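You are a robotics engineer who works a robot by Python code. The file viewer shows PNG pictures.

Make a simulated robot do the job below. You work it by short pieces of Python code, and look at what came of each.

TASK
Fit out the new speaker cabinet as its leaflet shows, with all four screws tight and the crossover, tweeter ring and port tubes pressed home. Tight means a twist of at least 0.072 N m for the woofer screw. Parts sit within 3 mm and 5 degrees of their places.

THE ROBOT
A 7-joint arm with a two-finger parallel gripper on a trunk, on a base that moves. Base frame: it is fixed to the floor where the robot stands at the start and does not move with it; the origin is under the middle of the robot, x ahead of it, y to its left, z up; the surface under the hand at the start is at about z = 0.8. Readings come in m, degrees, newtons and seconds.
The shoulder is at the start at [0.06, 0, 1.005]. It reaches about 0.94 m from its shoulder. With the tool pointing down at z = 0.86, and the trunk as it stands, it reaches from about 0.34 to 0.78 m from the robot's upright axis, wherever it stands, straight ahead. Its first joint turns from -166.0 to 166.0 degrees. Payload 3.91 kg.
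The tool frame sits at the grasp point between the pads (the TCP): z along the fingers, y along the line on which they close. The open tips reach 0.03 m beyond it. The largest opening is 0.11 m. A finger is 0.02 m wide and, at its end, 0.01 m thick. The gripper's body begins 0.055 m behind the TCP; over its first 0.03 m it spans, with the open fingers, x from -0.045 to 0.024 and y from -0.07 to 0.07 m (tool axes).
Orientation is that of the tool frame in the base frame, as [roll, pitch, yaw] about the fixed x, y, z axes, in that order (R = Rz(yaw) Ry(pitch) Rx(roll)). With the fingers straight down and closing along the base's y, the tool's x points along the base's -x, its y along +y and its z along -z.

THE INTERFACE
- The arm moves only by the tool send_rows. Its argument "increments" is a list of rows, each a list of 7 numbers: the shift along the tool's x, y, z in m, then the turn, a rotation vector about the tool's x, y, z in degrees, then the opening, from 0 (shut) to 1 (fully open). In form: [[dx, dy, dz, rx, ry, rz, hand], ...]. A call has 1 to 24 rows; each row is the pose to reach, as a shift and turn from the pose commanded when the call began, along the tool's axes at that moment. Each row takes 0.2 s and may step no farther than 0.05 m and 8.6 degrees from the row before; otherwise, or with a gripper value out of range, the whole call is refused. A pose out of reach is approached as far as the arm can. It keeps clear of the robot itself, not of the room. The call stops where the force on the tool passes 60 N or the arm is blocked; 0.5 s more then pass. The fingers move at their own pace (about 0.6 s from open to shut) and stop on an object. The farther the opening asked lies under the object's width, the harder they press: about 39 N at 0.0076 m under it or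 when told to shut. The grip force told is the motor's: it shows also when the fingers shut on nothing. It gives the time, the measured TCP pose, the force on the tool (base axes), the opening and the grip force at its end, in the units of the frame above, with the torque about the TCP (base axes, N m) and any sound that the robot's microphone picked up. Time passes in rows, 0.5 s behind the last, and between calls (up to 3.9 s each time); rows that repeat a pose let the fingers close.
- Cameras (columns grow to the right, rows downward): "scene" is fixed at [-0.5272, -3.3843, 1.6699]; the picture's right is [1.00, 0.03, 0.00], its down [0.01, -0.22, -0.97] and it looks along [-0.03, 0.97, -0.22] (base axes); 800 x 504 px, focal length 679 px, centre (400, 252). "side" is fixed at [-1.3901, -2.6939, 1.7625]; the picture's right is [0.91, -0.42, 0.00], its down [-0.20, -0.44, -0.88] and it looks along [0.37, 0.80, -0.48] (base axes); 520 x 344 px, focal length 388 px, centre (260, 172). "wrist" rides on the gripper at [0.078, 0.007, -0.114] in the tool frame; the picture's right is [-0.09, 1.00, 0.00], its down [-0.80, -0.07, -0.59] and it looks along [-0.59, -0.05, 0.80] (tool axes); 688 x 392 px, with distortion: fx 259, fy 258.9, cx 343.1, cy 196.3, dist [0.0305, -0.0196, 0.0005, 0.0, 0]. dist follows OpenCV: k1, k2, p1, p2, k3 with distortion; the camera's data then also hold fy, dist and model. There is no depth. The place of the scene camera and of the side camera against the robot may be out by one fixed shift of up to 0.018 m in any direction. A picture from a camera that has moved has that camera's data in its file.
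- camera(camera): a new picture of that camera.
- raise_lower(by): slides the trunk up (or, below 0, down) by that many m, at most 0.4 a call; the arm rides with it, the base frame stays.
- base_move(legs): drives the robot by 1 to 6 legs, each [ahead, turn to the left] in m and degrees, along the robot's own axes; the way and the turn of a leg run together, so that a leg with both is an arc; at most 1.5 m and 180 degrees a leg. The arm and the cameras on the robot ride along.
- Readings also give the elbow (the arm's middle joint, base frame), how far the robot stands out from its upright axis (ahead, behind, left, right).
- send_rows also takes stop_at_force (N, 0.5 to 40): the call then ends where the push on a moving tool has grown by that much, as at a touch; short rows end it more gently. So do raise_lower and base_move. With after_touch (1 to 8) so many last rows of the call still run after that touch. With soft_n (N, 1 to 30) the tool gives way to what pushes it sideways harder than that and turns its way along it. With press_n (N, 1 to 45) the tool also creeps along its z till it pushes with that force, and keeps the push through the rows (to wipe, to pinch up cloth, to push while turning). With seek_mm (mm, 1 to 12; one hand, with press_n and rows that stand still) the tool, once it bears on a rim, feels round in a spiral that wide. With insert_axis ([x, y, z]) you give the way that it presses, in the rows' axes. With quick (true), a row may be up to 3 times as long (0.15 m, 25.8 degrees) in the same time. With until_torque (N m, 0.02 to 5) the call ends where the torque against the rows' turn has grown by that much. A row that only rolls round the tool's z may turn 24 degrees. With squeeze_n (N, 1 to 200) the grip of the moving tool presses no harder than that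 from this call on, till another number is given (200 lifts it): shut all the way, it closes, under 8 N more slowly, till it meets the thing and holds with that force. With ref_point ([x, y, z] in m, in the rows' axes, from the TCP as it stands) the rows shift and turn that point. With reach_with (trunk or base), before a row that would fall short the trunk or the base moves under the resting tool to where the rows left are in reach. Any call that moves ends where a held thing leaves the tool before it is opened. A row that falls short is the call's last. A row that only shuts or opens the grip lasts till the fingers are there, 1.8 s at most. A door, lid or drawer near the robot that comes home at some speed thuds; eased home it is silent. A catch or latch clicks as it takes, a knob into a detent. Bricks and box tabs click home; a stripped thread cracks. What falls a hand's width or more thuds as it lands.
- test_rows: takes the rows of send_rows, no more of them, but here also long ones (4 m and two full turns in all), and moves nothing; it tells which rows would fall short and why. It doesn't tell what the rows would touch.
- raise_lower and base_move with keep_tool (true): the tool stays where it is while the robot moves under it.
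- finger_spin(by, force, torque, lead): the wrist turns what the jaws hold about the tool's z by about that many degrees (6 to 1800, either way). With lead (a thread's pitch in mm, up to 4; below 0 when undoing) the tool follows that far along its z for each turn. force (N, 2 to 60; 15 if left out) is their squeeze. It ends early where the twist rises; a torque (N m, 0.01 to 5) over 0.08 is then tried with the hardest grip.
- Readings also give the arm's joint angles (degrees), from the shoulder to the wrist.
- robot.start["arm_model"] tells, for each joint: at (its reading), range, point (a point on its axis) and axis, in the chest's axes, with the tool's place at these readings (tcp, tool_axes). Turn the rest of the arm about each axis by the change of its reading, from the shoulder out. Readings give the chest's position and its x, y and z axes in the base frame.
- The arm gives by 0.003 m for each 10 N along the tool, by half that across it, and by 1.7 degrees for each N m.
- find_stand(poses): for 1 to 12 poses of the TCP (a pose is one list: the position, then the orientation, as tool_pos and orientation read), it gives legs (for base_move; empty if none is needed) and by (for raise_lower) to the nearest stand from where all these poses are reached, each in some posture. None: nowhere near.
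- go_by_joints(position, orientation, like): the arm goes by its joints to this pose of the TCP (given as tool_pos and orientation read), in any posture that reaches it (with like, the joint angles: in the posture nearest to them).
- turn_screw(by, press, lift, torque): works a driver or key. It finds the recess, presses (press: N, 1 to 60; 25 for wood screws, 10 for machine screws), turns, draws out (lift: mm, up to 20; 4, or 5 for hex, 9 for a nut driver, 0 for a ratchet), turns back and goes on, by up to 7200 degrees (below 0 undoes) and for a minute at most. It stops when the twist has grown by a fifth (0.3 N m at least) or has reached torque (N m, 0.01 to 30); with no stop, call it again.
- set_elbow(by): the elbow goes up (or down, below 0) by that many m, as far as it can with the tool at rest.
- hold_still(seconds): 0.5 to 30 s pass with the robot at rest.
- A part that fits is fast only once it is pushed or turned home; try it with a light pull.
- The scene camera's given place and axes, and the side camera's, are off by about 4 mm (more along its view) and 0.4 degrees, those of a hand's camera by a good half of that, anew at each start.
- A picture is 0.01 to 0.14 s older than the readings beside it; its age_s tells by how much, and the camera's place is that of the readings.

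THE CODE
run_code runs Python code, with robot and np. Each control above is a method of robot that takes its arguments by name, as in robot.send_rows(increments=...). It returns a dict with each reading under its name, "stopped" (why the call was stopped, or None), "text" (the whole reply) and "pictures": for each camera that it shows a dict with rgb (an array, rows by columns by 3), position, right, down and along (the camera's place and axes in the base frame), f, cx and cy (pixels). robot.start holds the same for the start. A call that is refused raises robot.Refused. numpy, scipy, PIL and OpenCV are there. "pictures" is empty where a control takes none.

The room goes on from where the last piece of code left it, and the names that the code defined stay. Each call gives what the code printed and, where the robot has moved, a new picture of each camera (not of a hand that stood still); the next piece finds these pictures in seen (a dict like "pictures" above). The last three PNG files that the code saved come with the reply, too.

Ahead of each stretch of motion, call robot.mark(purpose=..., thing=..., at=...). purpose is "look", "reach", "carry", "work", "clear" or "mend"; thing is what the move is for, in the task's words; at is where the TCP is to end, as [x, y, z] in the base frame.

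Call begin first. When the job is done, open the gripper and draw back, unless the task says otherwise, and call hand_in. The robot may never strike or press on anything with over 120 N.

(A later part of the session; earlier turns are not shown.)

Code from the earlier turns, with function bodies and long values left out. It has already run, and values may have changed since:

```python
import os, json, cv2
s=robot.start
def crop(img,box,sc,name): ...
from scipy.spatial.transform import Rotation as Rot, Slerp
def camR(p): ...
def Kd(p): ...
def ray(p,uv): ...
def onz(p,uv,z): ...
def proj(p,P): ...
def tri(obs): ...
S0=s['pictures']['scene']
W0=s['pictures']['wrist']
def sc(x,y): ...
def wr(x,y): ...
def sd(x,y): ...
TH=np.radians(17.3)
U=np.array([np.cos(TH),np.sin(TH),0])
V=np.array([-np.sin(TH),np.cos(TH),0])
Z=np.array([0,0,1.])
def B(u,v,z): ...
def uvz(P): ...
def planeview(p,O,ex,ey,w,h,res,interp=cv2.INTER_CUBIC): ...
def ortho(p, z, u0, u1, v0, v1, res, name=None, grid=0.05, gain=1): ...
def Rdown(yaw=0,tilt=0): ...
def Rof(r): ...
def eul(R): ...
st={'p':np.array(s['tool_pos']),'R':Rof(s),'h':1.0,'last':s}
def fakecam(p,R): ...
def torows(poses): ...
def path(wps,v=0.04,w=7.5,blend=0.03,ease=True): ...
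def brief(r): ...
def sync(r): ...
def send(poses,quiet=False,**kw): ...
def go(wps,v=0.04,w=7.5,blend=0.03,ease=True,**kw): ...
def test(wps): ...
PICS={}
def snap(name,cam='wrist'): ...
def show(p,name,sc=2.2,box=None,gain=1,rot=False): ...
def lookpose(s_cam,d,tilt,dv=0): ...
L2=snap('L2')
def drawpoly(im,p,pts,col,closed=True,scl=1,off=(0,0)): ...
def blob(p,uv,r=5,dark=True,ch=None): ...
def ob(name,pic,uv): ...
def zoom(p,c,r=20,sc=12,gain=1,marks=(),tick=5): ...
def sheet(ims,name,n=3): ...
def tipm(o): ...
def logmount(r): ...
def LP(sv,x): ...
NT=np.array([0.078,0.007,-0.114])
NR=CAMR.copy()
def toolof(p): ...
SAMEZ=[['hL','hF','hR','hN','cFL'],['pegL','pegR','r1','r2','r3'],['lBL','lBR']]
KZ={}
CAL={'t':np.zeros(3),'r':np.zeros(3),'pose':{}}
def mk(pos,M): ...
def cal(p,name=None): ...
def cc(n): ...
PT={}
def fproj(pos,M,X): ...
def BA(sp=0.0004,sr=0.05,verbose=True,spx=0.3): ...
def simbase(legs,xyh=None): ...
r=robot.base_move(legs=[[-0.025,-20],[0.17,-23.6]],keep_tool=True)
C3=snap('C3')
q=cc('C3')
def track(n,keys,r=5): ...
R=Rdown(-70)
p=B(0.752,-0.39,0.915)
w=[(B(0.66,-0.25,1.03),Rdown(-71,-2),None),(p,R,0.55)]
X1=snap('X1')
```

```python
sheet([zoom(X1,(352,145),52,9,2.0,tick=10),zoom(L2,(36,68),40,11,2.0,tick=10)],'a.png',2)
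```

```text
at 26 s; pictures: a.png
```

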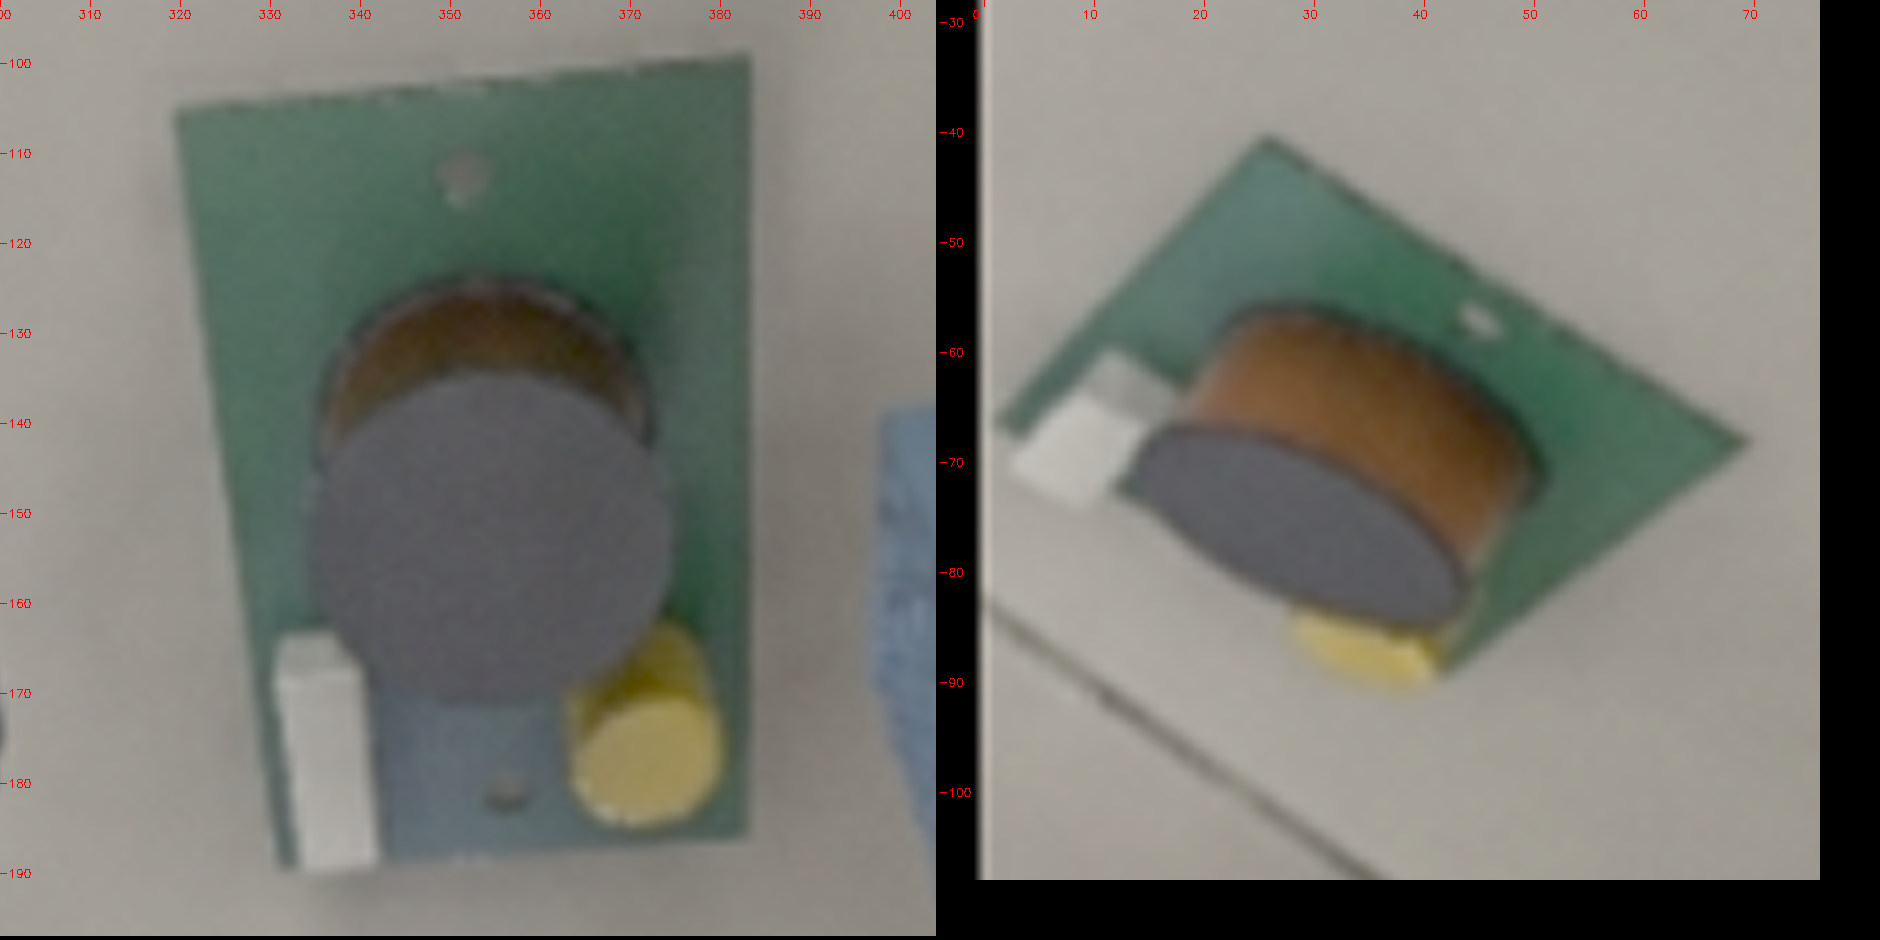

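```python
def zx(x,y): return (300+x/9,93+y/9)
def zl(x,y): return (-4+(x-940)/11,28+y/11)
ob('b1','X1',zx(174,111));ob('b1','L2',zl(1267,137))
ob('b2','X1',zx(751,56));ob('b2','L2',zl(1750,440))
ob('b3','X1',zx(749,838));ob('b3','L2',zl(1442,680))
ob('b4','X1',zx(279,870));ob('b4','L2',zl(994,427))
ob('bh1','X1',zx(463,178));ob('bh1','L2',zl(1481,320))
ob('bh2','X1',zx(506,792))
ob('coil','X1',zx(490,543));ob('coil','L2',zl(1300,530))
SAMEZ.append(['b1','b2','b3','b4','bh1','bh2'])
BA(0.001,0.1)
def circfit(p,uvs,z):
    P=onz(p,np.array(uvs,float),z)[:,:2]
    c=np.linalg.lstsq(np.c_[2*P,np.ones(len(P))],(P**2).sum(1),rcond=None)[0]
    r=np.sqrt(c[2]+c[:2]@c[:2]);return np.r_[c[:2],z],r,np.std(np.linalg.norm(P-c[:2],axis=1))
c,r_,e=circfit(cc('X1'),[zx(490,369),zx(306,540),zx(674,540),zx(490,708),zx(360,418),zx(620,418),zx(620,655),zx(365,660)],PT['coil'][2]);print(uvz(c),r_,e)
d=PT['bh2']-PT['bh1'];print(np.linalg.norm(d),np.degrees(np.arctan2(d@V,d@U)))
d=PT['b3']+PT['b4']-PT['b1']-PT['b2'];print(np.linalg.norm(d)/2,np.degrees(np.arctan2(d@V,d@U)),np.linalg.norm(PT['b1']-PT['b2']))
print(uvz(toolof(X1)[0]),uvz(cc('X1')['tp']),uvz(st['p']))
```

```text
cost 33.8 dof 75 t mm [-2.1 -2.1  1.1] [0.6 0.4 1. ] r deg [ 0.19 -0.05 -0.02] [0.11 0.14 0.1 ] fing [ 1.4 -0.5 -0.2]
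   C1 [0.2 0.9 0.1] [ 0.04 -0.03 -0.  ]
   C2 [ 1.  -0.7 -0.4] [ 0.01  0.02 -0.02]
   C3 [-0.2  0.2 -0.1] [-0.02 -0.01  0.02]
   L2 [-0.9  0.   0.5] [-0.01  0.02  0.  ]
   W0 [ 0.3 -0.3  0.3] [-0.06 -0.02  0.02]
   X1 [-0.4 -0.1 -0.5] [-0.01 -0.    0.01]
   hL [0.4898 0.2421 0.9503] [0.6 0.7 1.6]
   hF [0.5844 0.1491 0.9503] [0.8 0.6 1.6]
   hR [0.4918 0.0541 0.9503] [0.8 0.7 1.6]
   hN [0.3967 0.1474 0.9503] [0.7 0.8 1.6]
   pegL [0.4902 0.1842 0.819 ] [0.7 0.8 2. ]
   pegR [0.4908 0.1121 0.819 ] [0.7 0.8 2. ]
   cFL [0.6115 0.2779 0.9503] [0.8 0.9 1.6]
   lBL [0.6722 0.275  0.9455] [1.1 1.  1.7]
   lBR [ 0.6762 -0.1462  0.9455] [1.5 1.1 1.7]
   fBL [0.6758 0.2653 0.9519] [1.1 1.  1.7]
   f9 [0.6772 0.1654 0.9517] [1.1 0.7 1.6]
   r1 [0.4702 0.1675 0.819 ] [0.7 0.8 2. ]
   r2 [0.5104 0.1682 0.819 ] [0.8 0.8 2. ]
   r3 [0.5109 0.1276 0.819 ] [0.8 0.8 2. ]
   b1 [ 0.7274 -0.3931  0.8001] [1.2 1.3 2. ]
   b2 [ 0.7796 -0.374   0.8001] [1.3 1.2 2. ]
   b3 [ 0.8107 -0.4598  0.8002] [1.6 1.6 2.1]
   b4 [ 0.758  -0.4785  0.8002] [1.4 1.7 2.1]
   bh1 [ 0.7564 -0.3922  0.8001] [1.2 1.3 2. ]
   bh2 [ 0.781  -0.4608  0.8001] [1.5 1.6 2.1]
   coil [ 0.7655 -0.4171  0.8267] [1.4 1.5 2.2]
[]
[ 0.7656 -0.4174  0.8267] 0.017940570171438994 0.00021705148994335702
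0.0728916143777017 -70.27499601516696
0.09102014950330514 -70.21353500214865 0.05560127529803619
[ 0.7519 -0.3912  0.9179] [ 0.7515 -0.3912  0.9174] [ 0.752 -0.39   0.915]
at 26 s; pictures: none, as the robot has not moved
```

```python
def toolcam():
    return mk(NT+CAL['t'],Rot.from_rotvec(CAL['r']).as_matrix()@NR)
TC=toolcam()
def onx(p,uv,x):
    v=ray(p,uv);o=p['position'];return o+v*(x-o[0])/v[0]
for uv in [(166.5,238),(535,213.5),(128,290),(583,266),(135,297),(572,275),(76,384),(660,368)]:
    print(uv,onx(TC,uv,0.022),onx(TC,uv,0.024))
c,r_,e=circfit(cc('C1'),[wr(850,154),wr(644,345),wr(1046,340),wr(850,529),wr(700,213),wr(980,205)],0.9503);print(uvz(c),r_,e)
print(proj(S0,W0['position']),proj(S0,np.array(s['tool_pos'])+[0,-.06,-.03]),proj(S0,np.array(s['tool_pos'])+[0,.06,-.03]))
print('cam bottom px',(575+213/14-.5,125+510/14-.5),'tips',(575+478/14-.5,125+922/14-.5),(575+391/14-.5,125+880/14-.5))
```

```text
(166.5, 238) [ 0.022  -0.0554 -0.0554] [ 0.024  -0.0531 -0.0575]
(535, 213.5) [ 0.022   0.0557 -0.0549] [ 0.024   0.0538 -0.057 ]
(128, 290) [ 0.022  -0.0551 -0.0737] [ 0.024  -0.0529 -0.0752]
(583, 266) [ 0.022   0.0558 -0.0736] [ 0.024   0.0539 -0.0751]
(135, 297) [ 0.022  -0.0518 -0.0759] [ 0.024  -0.0497 -0.0772]
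(572, 275) [ 0.022   0.0518 -0.0759] [ 0.024   0.0501 -0.0772]
(76, 384) [ 0.022  -0.0516 -0.0946] [ 0.024  -0.0495 -0.0953]
(660, 368) [ 0.022   0.0542 -0.0954] [ 0.024   0.0524 -0.096 ]
[0.4899 0.152  0.9503] 0.06999382929738832 0.0013882888714774847
[589.0793 160.3924] [606.1324 190.9956] [599.9636 187.8324]
cam bottom px (589.7142857142857, 160.92857142857144) tips (608.6428571428571, 190.35714285714286) (602.4285714285714, 187.35714285714286)
at 26 s; pictures: none, as the robot has not moved
```

```python
R=Rdown(-70.2);pg=B(0.7650,-0.4162,0.838)-0.002*R[:,0]
robot.mark(purpose='reach',thing='crossover',at=list(pg))
ps=path([(pg+0.035*Z,R,0.5),(pg,R,0.48)],v=0.025,blend=0.015)
ps+=[(pg,R,0.0)]
send(ps)
X2=snap('X2');show(X2,'a.png',5,(240,80,460,240),gain=1.8)
```

```text
t 27.5 uvz [ 0.7724 -0.4167  0.8552] ori [178.1, 0.8, 127.2] F(uvz) [ 9.3  2.6 31.1] T(uvz) [-0.02 -0.57  0.01] open 0.0 ff 28.3 q [-59.2, 67.0, 21.9, 41.6, -20.6, 72.1, 60.2] | stop: None
   > joints allow a turn about the tool's z of: [120.0, -240.0]
   > stops so far: 1
at 27 s; pictures: scene, wrist, side, a.png
```

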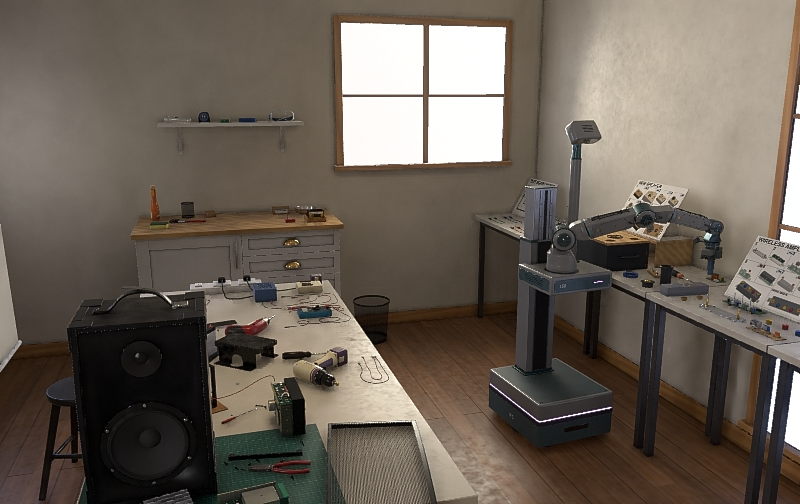

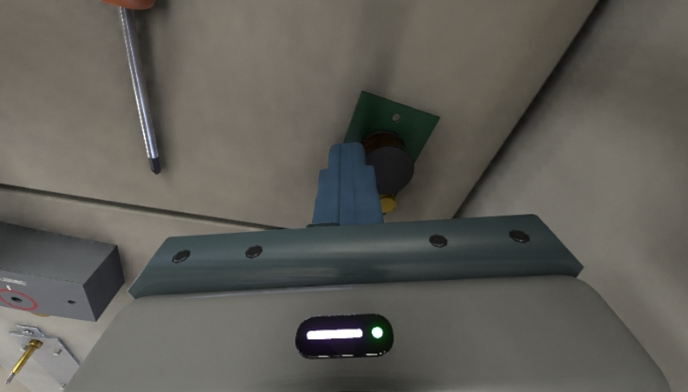

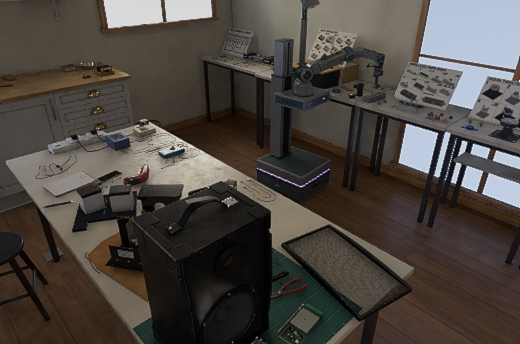

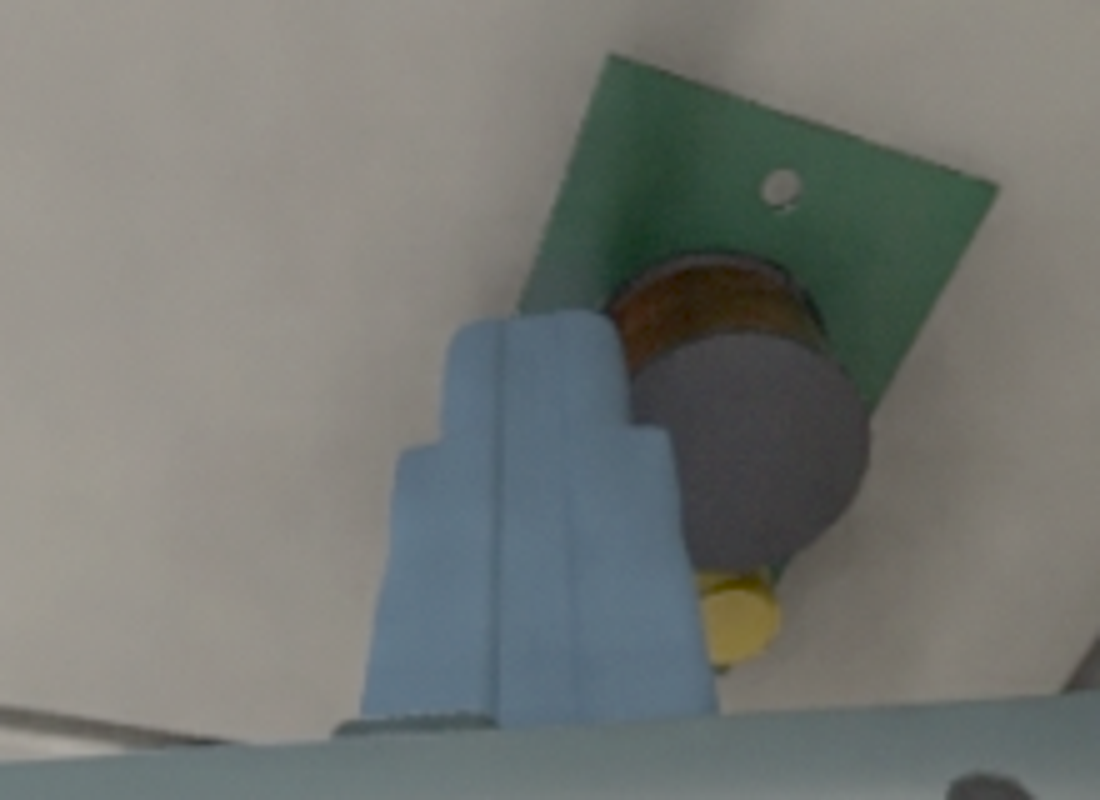

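```python
def z2(x,y): return (240+x/5-.4,80+y/5-.4)
q=cc('X2')
P=onz(q,np.array([z2(609,53),z2(1000,186),z2(781,188)]),0.8028);print(uvz(P),np.linalg.norm(P[0]-P[1]))
d=P[1]-P[0];yaw=np.degrees(np.arctan2(d@V,d@U))-90;print(yaw)
c,r_,e=circfit(q,[z2(750,331),z2(870,440),z2(838,520),z2(735,573),z2(650,362),z2(835,365)],0.829);print(uvz(c),r_,e)
print(uvz(q['tp']),eul(q['tR']),st['last']['trunk travel left (down, up)'],uvz(st['last']['elbow']),uvz(st['last']['chest position']))
print(len(ps),[ (uvz(p_).round(4).tolist(),round(h,2)) for p_,_,h in ps])
```

```text
[[ 0.7736 -0.3838  0.8028]
 [ 0.8284 -0.3869  0.8028]
 [ 0.8005 -0.3942  0.8028]] 0.054888842684811305
-93.28971357628437
[ 0.7988 -0.4211  0.829 ] 0.01791031972454514 0.00011296000943673132
[ 0.7718 -0.4181  0.8564] [178.1485   0.6988 127.3814] [-0.45, 0.16] [ 0.4293 -0.3453  1.1197] [ 0.0823 -0.1459  1.0045]
6 [([0.7549, -0.3959, 0.9062], np.float64(0.54)), ([0.7606, -0.4076, 0.8887], np.float64(0.52)), ([0.765, -0.4166, 0.8702], np.float64(0.5)), ([0.7657, -0.4181, 0.8489], np.float64(0.49)), ([0.7657, -0.4181, 0.838], np.float64(0.48)), ([0.7657, -0.4181, 0.838], 0.0)]
at 27 s; pictures: none, as the robot has not moved
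```

```python
robot.mark(purpose='mend',thing='crossover',at=list(B(0.768,-0.416,0.90)))
go([(st['p']+0.035*Z,None,0.0),(B(0.768,-0.416,0.90),Rdown(-88),0.7)],v=0.02,blend=0.01)
r=robot.base_move(legs=[[0.10,-6]],keep_tool=True)
brief(r);print(r['robot x, y, heading'],uvz(r['chest position']));sync(r)
X3=snap('X3');show(X3,'a.png',5,(240,60,460,240),gain=1.8)
```

```text
t 29.1 uvz [ 0.7697 -0.4161  0.8971] ori [-180.0, 0.0, 109.5] F(uvz) [-0.5  0.3  0.1] T(uvz) [0.01 0.01 0.03] open 0.0775 ff 0.1 q [-61.1, 65.0, 18.8, 37.4, -17.3, 79.2, 76.5] | stop: None
   > joints allow a turn about the tool's z of: [100.0, -260.0]
   > stops so far: 1
t 32.1 uvz [ 0.7689 -0.4108  0.8982] ori [-180.0, 0.1, 109.3] F(uvz) [-0.  -0.1  0. ] T(uvz) [-0.01  0.    0.  ] open 0.0775 ff 0.0 q [-72.2, 59.5, 21.8, 49.5, -19.6, 73.9, 87.5] | stop: None
   > stops so far: 1
[0.1565, -0.202, -72.5] [ 0.0894 -0.2413  1.0045]
at 32 s; pictures: scene, wrist, side, a.png
```

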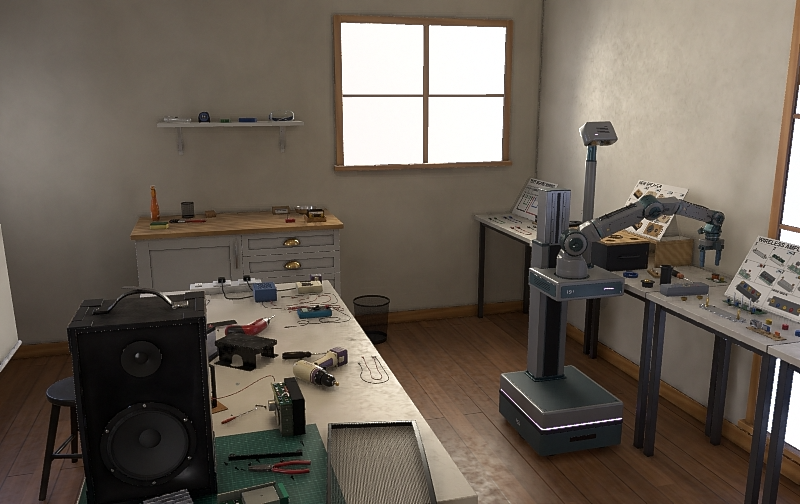

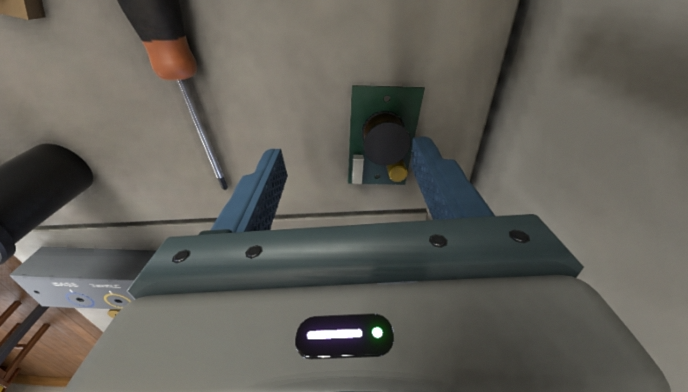

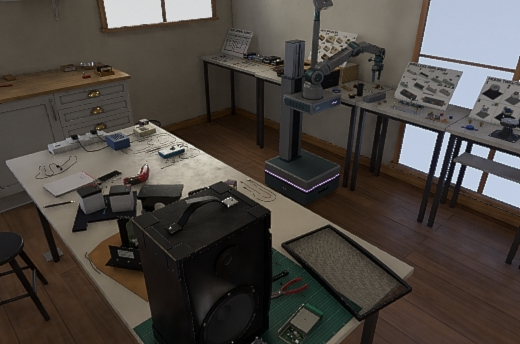

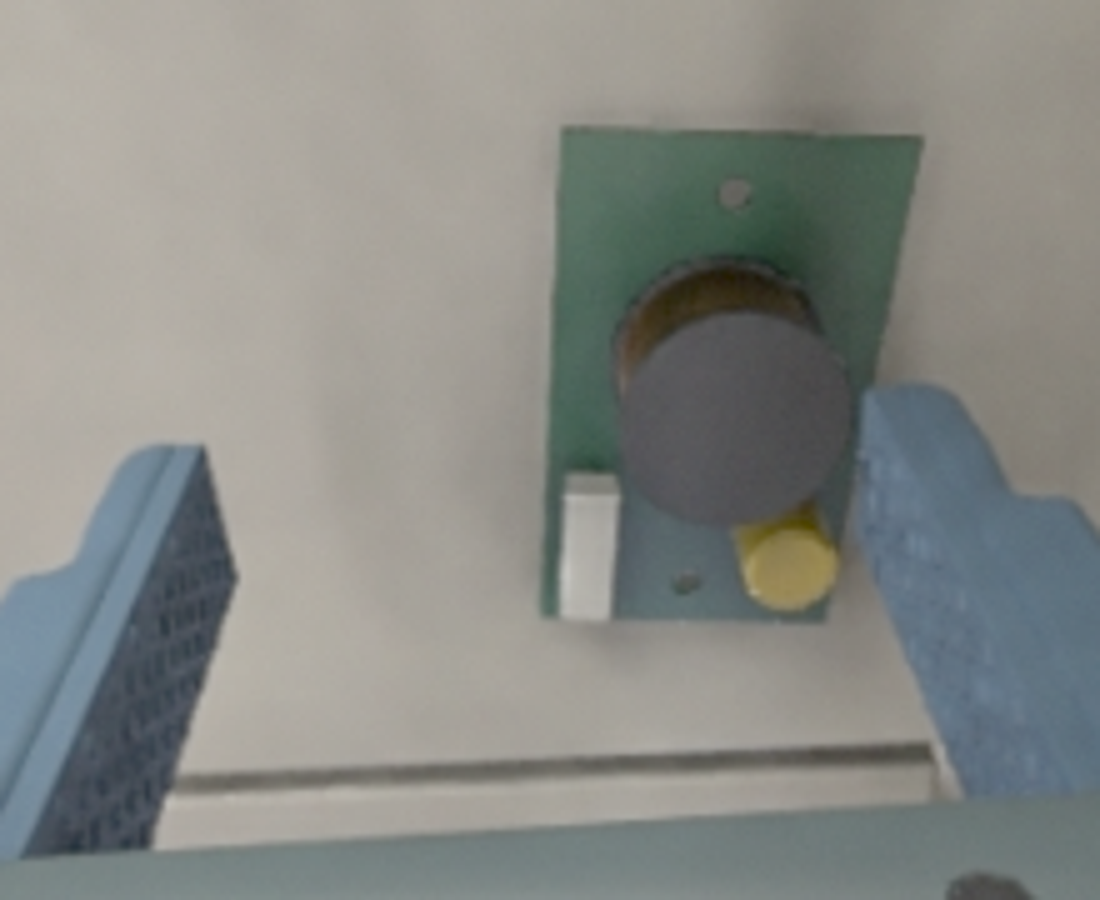

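```python
def z3(x,y): return (240+x/5-.4,60+y/5-.4)
q=cc('X3')
P=onz(q,np.array([z3(562,126),z3(925,137),z3(826,624),z3(540,616),z3(735,194),z3(686,579)]),0.8028);print(uvz(P),np.linalg.norm(P[4]-P[5]))
d=P[2]+P[3]-P[0]-P[1];yaw=np.degrees(np.arctan2(d@V,d@U));print(yaw)
cX=P[4]+(P[5]-P[4])*0.026/0.072;print(uvz(cX))
c,r_,e=circfit(q,[z3(740,311),z3(852,410),z3(620,425),z3(730,527),z3(655,345),z3(818,338)],0.829);print(uvz(c),r_,e)
print('wall',uvz(onz(q,np.array([(519,0),(471,190),(528,0),(477,195)]),0.801)))
R=Rdown(yaw);pg=np.r_[c[:2],0.838]-0.002*R[:,0]
test([(pg+0.04*Z,R),(pg,R)])
```

```text
[[ 0.7741 -0.386   0.8028]
 [ 0.8292 -0.3905  0.8028]
 [ 0.8224 -0.4796  0.8028]
 [ 0.7671 -0.475   0.8028]
 [ 0.8008 -0.3974  0.8028]
 [ 0.7951 -0.468   0.8028]] 0.0708195771343918
-94.42521802594452
[ 0.7987 -0.4229  0.8028]
[ 0.7986 -0.424   0.829 ] 0.017752805491909017 0.00022685000098406915
wall [[ 0.8829 -0.3407  0.801 ]
 [ 0.8884 -0.4908  0.801 ]
 [ 0.8887 -0.3409  0.801 ]
 [ 0.8958 -0.4973  0.801 ]]
every row is in reach
at 32 s; pictures: scene, wrist, side
```

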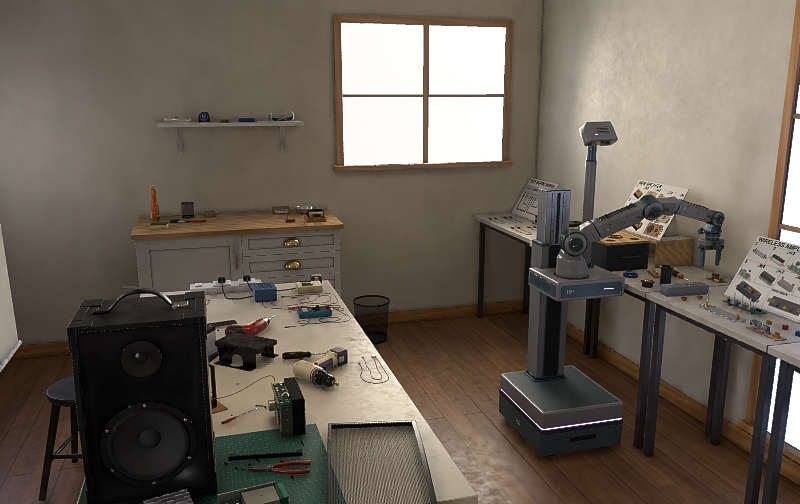

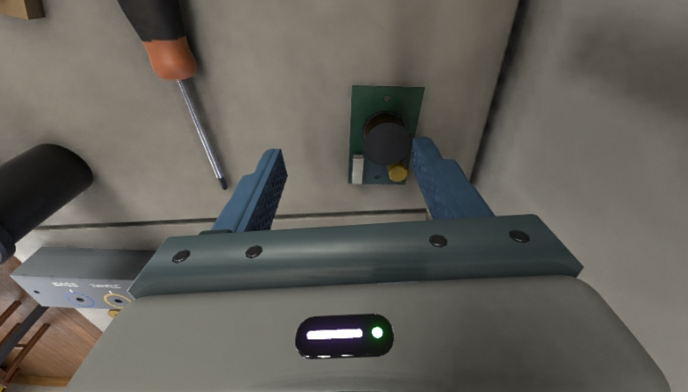

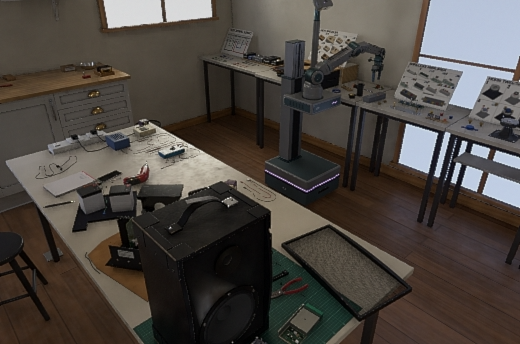

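```python
robot.mark(purpose='reach',thing='crossover',at=list(pg))
go([(pg+0.045*Z,R,0.7),(pg,R,0.65)],v=0.014,blend=0.012)
X4=snap('X4');show(X4,'a.png',5,(240,60,460,240),gain=1.8);print(uvz(pg),uvz(toolof(X4)[0]))
```

```text
t 34.2 uvz [ 0.7977 -0.4266  0.837 ] ori [-179.9, 0.1, 102.9] F(uvz) [-0.  -0.1  0.4] T(uvz) [0.02 0.02 0.01] open 0.072 ff 0.2 q [-74.7, 71.7, 19.5, 33.5, -19.0, 76.6, 90.1] | stop: None
   > joints allow a turn about the tool's z of: [90.0, -270.0]
   > stops so far: 1
[ 0.7984 -0.426   0.838 ] [ 0.799  -0.427   0.8386]
at 34 s; pictures: scene, wrist, side, a.png
```

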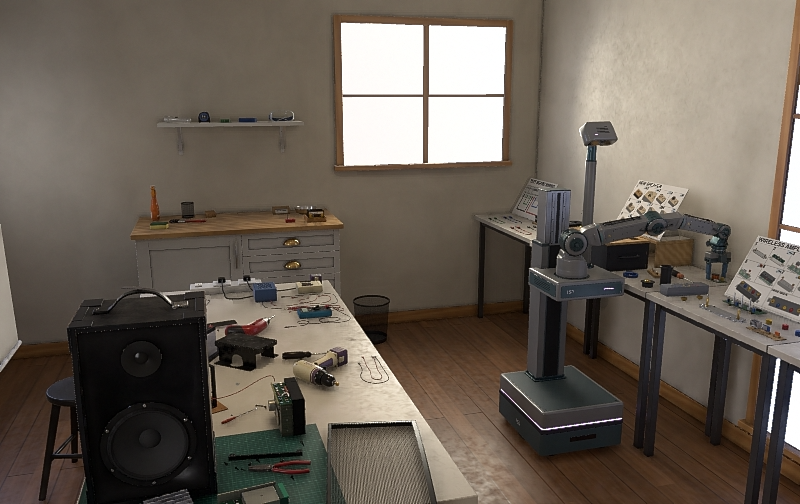

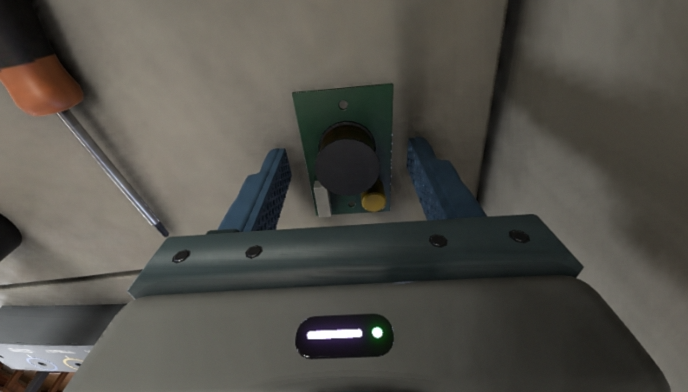

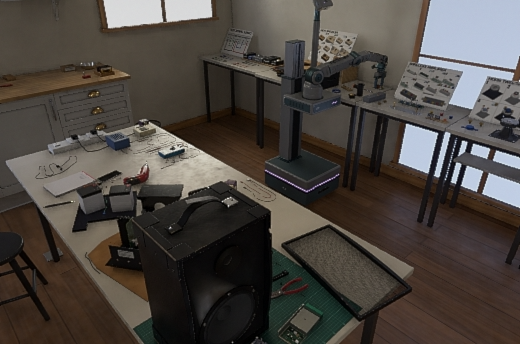

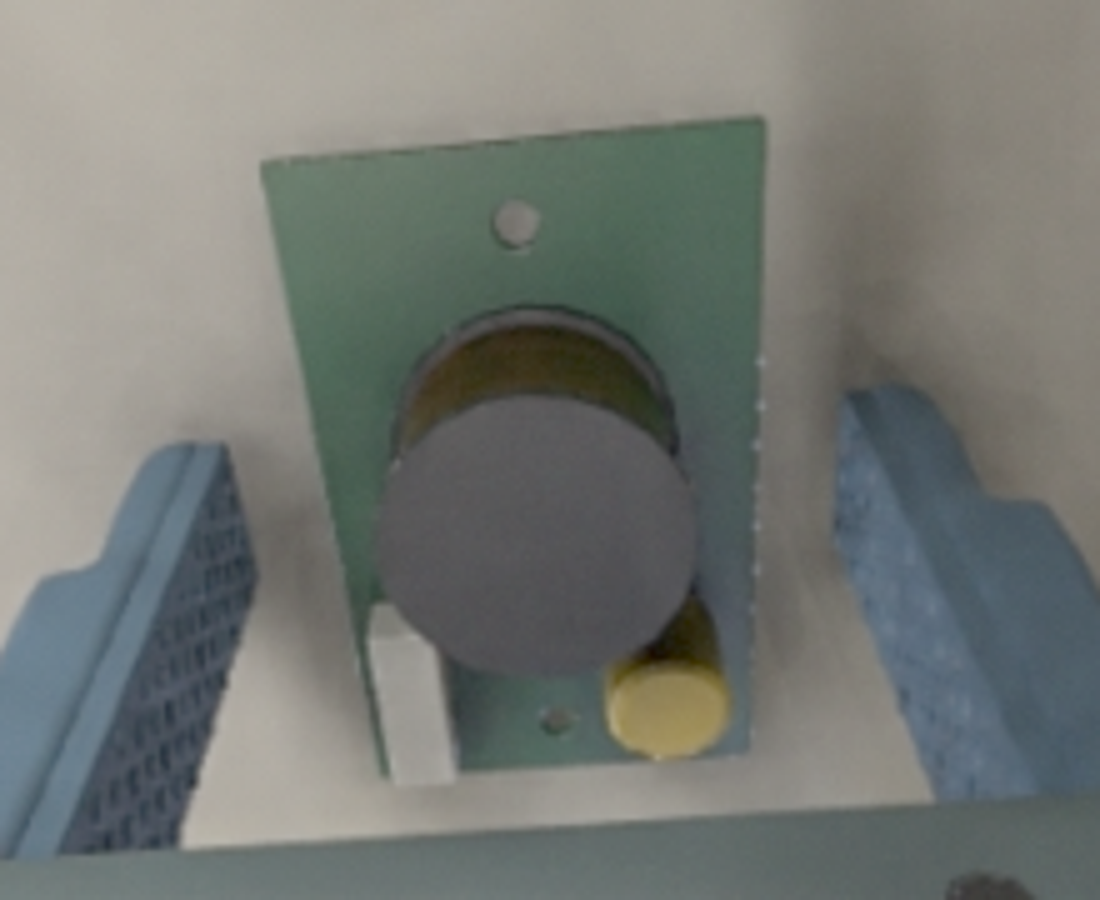

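```python
def grip(h=0.0,n=3,**kw): return send([(st['p'],st['R'],h)]*n,**kw)
def pnp(obj,uvs,cam=None,guess=None):
    cam=cam or toolcam();K,d=Kd(cam)
    ok,rv,tv=cv2.solvePnP(np.array(obj,float),np.array(uvs,float),K,d,flags=cv2.SOLVEPNP_IPPE if len(obj)>=4 else 0)
    rv,tv=cv2.solvePnPRefineLM(np.array(obj,float),np.array(uvs,float),K,d,rv,tv)
    M=camR(cam);Ro=M@cv2.Rodrigues(rv)[0];po=cam['position']+M@tv.ravel()
    return po,Ro,np.abs(proj(cam,po+np.array(obj)@Ro.T)-uvs).max()
BO=[(.045,-.0275,0),(.045,.0275,0),(-.045,.0275,0),(-.045,-.0275,0),(.036,0,0),(-.036,0,0)]
po,Ro,e=pnp(BO,[z3(260,162),z3(767,117),z3(751,750),z3(381,778),z3(517,224),z3(557,719)]);print(po,eul(Ro),e)
r=grip(0,3)
assert 0.028<r['opening']<0.04
robot.mark(purpose='carry',thing='crossover',at=list(B(0.49,0.156,0.856)))
R=Rdown(-90)
go([(st['p']+0.03*Z-0.004*U,None,None),(B(0.68,-0.34,1.02),R,None)],v=0.03,blend=0.02)
X5=snap('X5');show(X5,'a.png',5,(240,60,460,240),gain=1.8)
```

```text
[-0.0054  0.0003  0.0356] [0.6745 1.0878 0.2224] 0.8276967135157065
t 35.1 uvz [ 0.7978 -0.4263  0.8374] ori [-179.9, 0.1, 102.9] F(uvz) [-0.5  0.5  0.4] T(uvz) [-0.01 -0.04  0.04] open 0.035 ff 38.9 q [-74.7, 71.7, 19.5, 33.4, -19.0, 76.8, 90.1] | stop: None
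   > mean force: [-0.3, 0.27, 0.4]
   > joints allow a turn about the tool's z of: [90.0, -270.0]
   > stops so far: 1
t 37.4 uvz [ 0.681  -0.3377  1.0229] ori [-179.9, 0.0, 107.3] F(uvz) [-0.5  0.7 -1.7] T(uvz) [ 0.05  0.04 -0.03] open 0.035 ff 38.7 q [-71.5, 36.6, 25.0, 72.3, -15.2, 74.5, 96.5] | stop: None
   > joints allow a turn about the tool's z of: [90.0, -290.0]
   > stops so far: 1
at 37 s; pictures: scene, wrist, side, a.png
```

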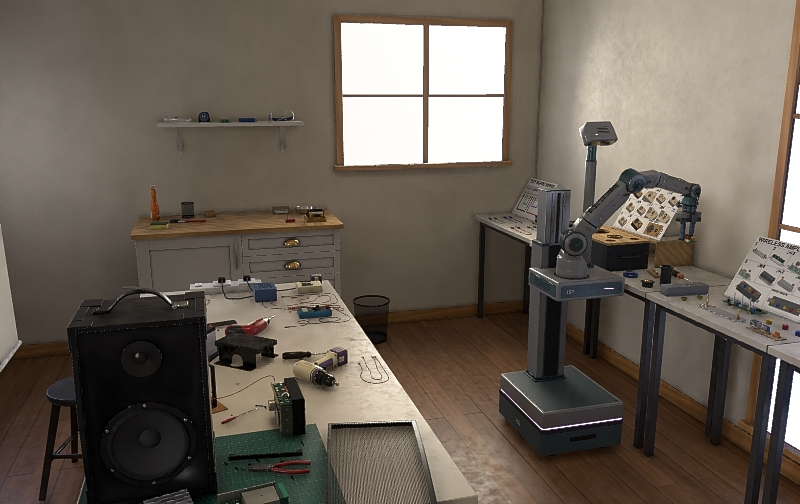

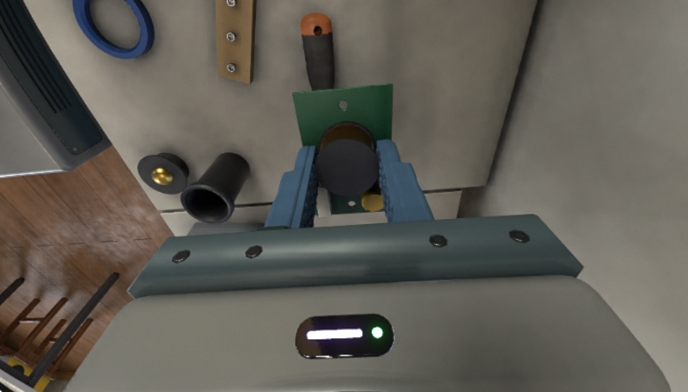

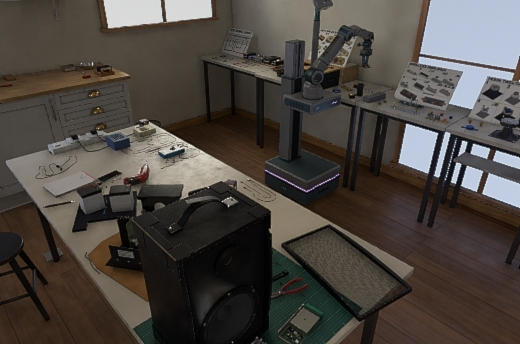

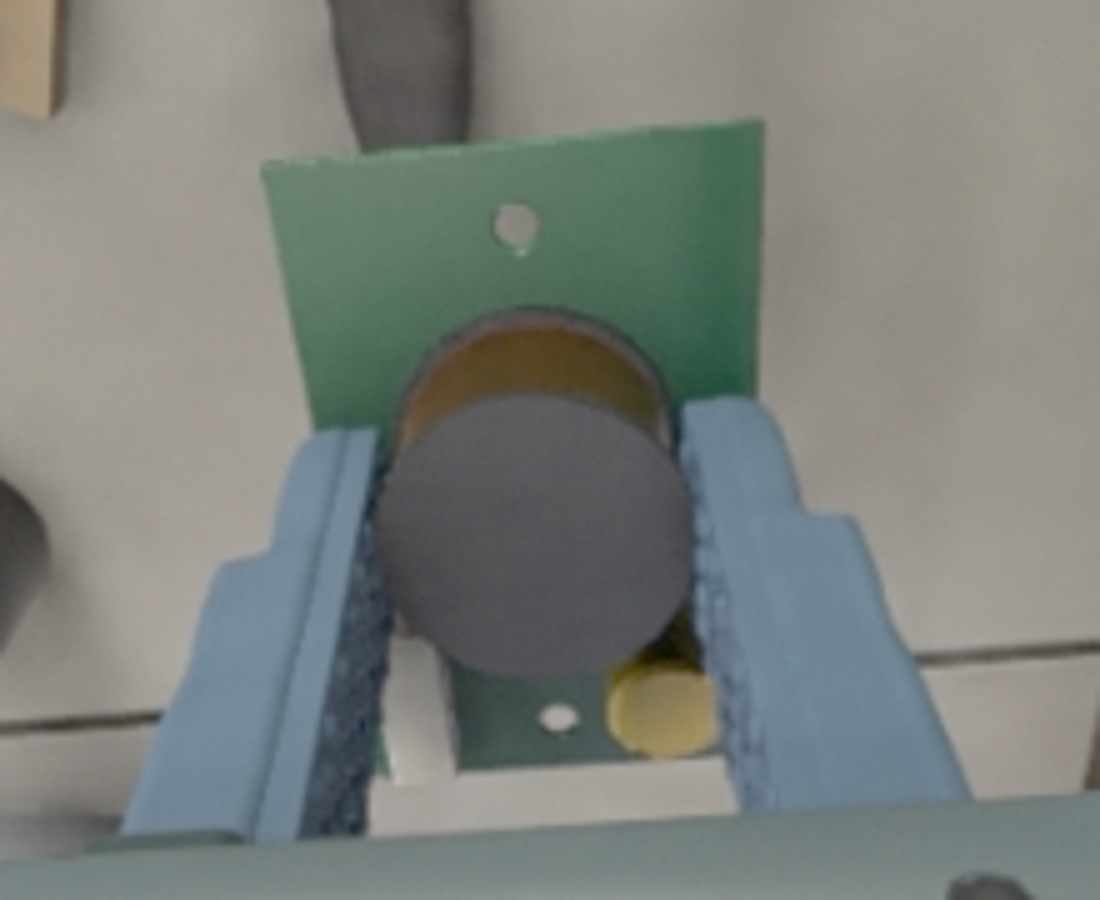

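```python
robot.mark(purpose='carry',thing='crossover',at=list(B(0.49,0.156,0.856)))
go([(B(0.492,-0.325,1.015),Rdown(-89.6),None)],v=0.04)
r=robot.base_move(legs=[[-0.48,0]])
brief(r);print(r['robot x, y, heading'],uvz(r['chest position']));sync(r)
X6=snap('X6');show(X6,'a.png',2.4,gain=1.4)
```

```text
t 39.0 uvz [ 0.4902 -0.3242  1.0155] ori [180.0, 0.2, 107.6] F(uvz) [ 0.2 -0.7 -1.2] T(uvz) [0.05 0.02 0.02] open 0.035 ff 38.6 q [-61.3, 8.1, 27.8, 115.1, -4.6, 57.8, 91.1] | stop: None
   > joints allow a turn about the tool's z of: [80.0, -320.0]
   > stops so far: 1
t 41.9 uvz [0.4893 0.1646 1.0154] ori [180.0, 0.2, 107.6] F(uvz) [-0.6 -0.  -1.5] T(uvz) [ 0.05 -0.01  0.01] open 0.035 ff 38.9 q [-61.4, 8.2, 27.8, 115.0, -4.6, 57.8, 91.1] | stop: None
   > stops so far: 1
[0.0098, 0.2645, -72.5] [0.0885 0.2477 1.004 ]
at 42 s; pictures: scene, wrist, side, a.png
```

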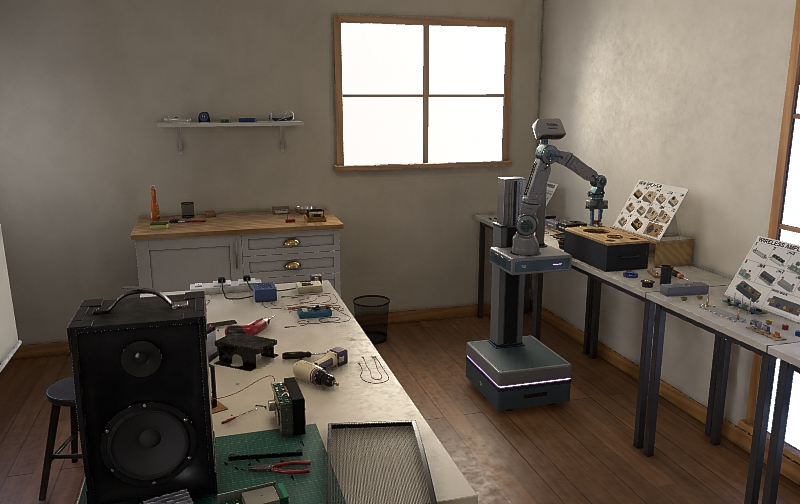

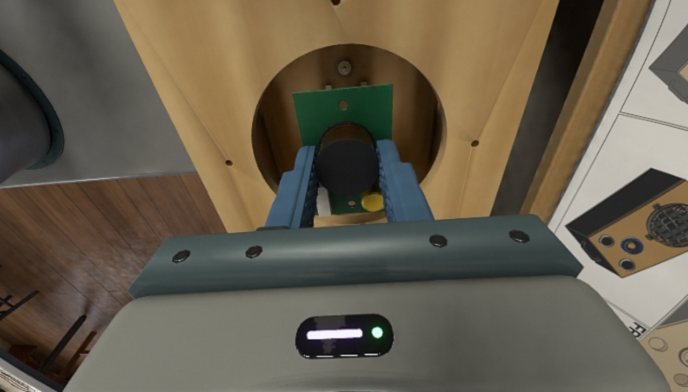

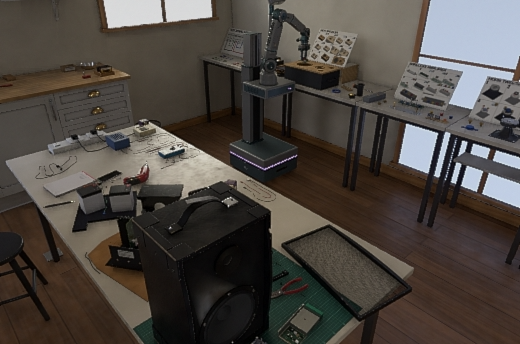

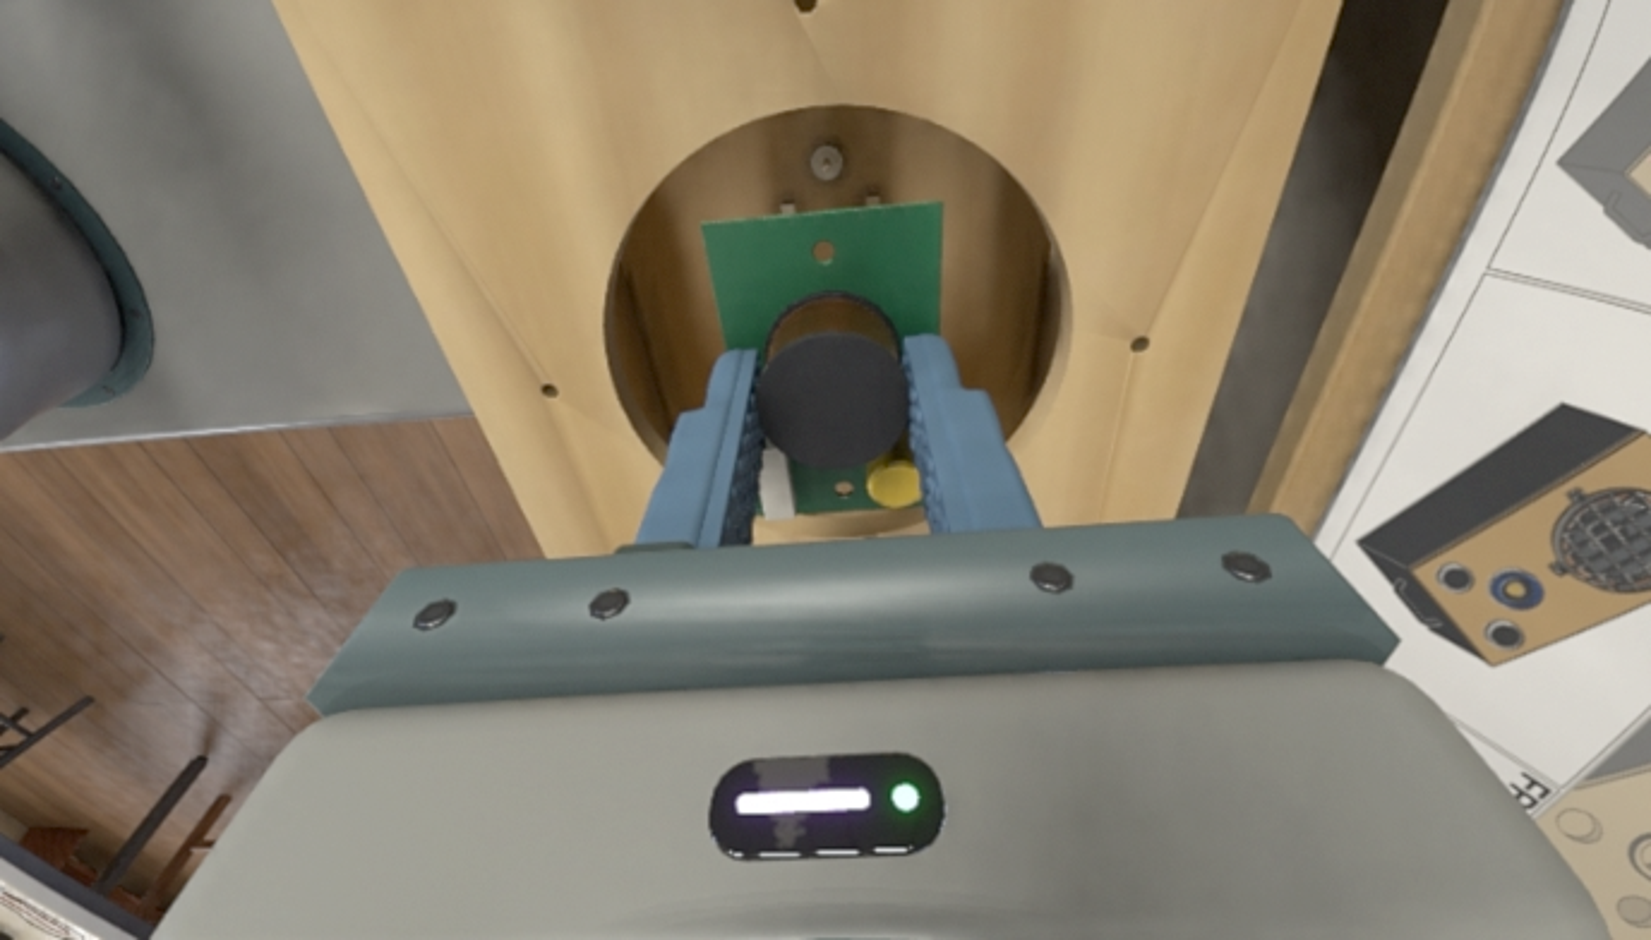

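```python
track('X6',['hN','hF'])
q=cc('X6');ob('pegL','X6',blob(X6,proj(q,PT['pegL']),9,dark=False))
KZ['b1']=(0.8025,0.001)
BA(0.001,0.1,verbose=False)
for k in('hL','hR','hN','hF','pegL','pegR','b1'): print(k,uvz(PT[k]))
print(CAL['pose']['X6'])
po,Ro,e=pnp(BO,[z3(261,163),z3(765,119),z3(751,750),z3(381,778),z3(517,226),z3(558,717)]);print(po,eul(Ro),e)
d=PT['hR']-PT['hL'];d2=PT['hF']-PT['hN'];cy=(np.degrees(np.arctan2(d@V,d@U))+np.degrees(np.arctan2(d2@V,d2@U))-90)/2;print('cab yaw',cy)
CC=(PT['hL']+PT['hR']+PT['hN']+PT['hF'])/4;PC=(PT['pegL']+PT['pegR'])/2;print(uvz(CC),uvz(PC))
R=Rdown(cy+eul(Ro)[2]);pt=PC+0.002*Z-R@po;print(uvz(pt))
go([(np.r_[pt[:2],0.99],R,None),(pt+0.055*Z,R,None)],v=0.02,blend=0.01)
X7=snap('X7');q=cc('X7');show(X7,'a.png',5,(240,20,460,240),gain=1.8)
```

```text
cost 52.3 dof 82 t mm [-1.7 -1.9  0.3] [0.6 0.4 0.9] r deg [ 0.25 -0.08 -0.02] [0.11 0.13 0.1 ] fing [ 1.8 -0.5 -0.4]
[('pegL', 'X6', array([ 0.5, -0.7]))]
hL [0.4894 0.2419 0.9508]
hR [0.4915 0.054  0.9507]
hN [0.3961 0.1471 0.9507]
hF [0.5843 0.1489 0.9507]
pegL [0.4893 0.1836 0.8205]
pegR [0.4901 0.1118 0.8204]
b1 [ 0.7268 -0.3924  0.8021]
[ 0.0012  0.001   0.0002  0.0027 -0.0004  0.0004]
[-0.0054  0.0003  0.0354] [0.6103 0.953  0.1701] 0.8966240949583266
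cab yaw -89.39091691348463
[0.4903 0.148  0.9507] [0.4897 0.1477 0.8204]
[0.4894 0.1532 0.8579]
t 43.7 uvz [0.49   0.1552 0.9124] ori [-179.9, 0.2, 108.2] F(uvz) [-0.1 -0.4 -1.9] T(uvz) [ 0.03 -0.01  0.02] open 0.035 ff 38.6 q [-63.4, 18.1, 25.2, 122.4, -11.6, 41.7, 95.4] | stop: None
   > joints allow a turn about the tool's z of: [90.0, -320.0]
   > stops so far: 1
at 44 s; pictures: scene, wrist, side, a.png
```

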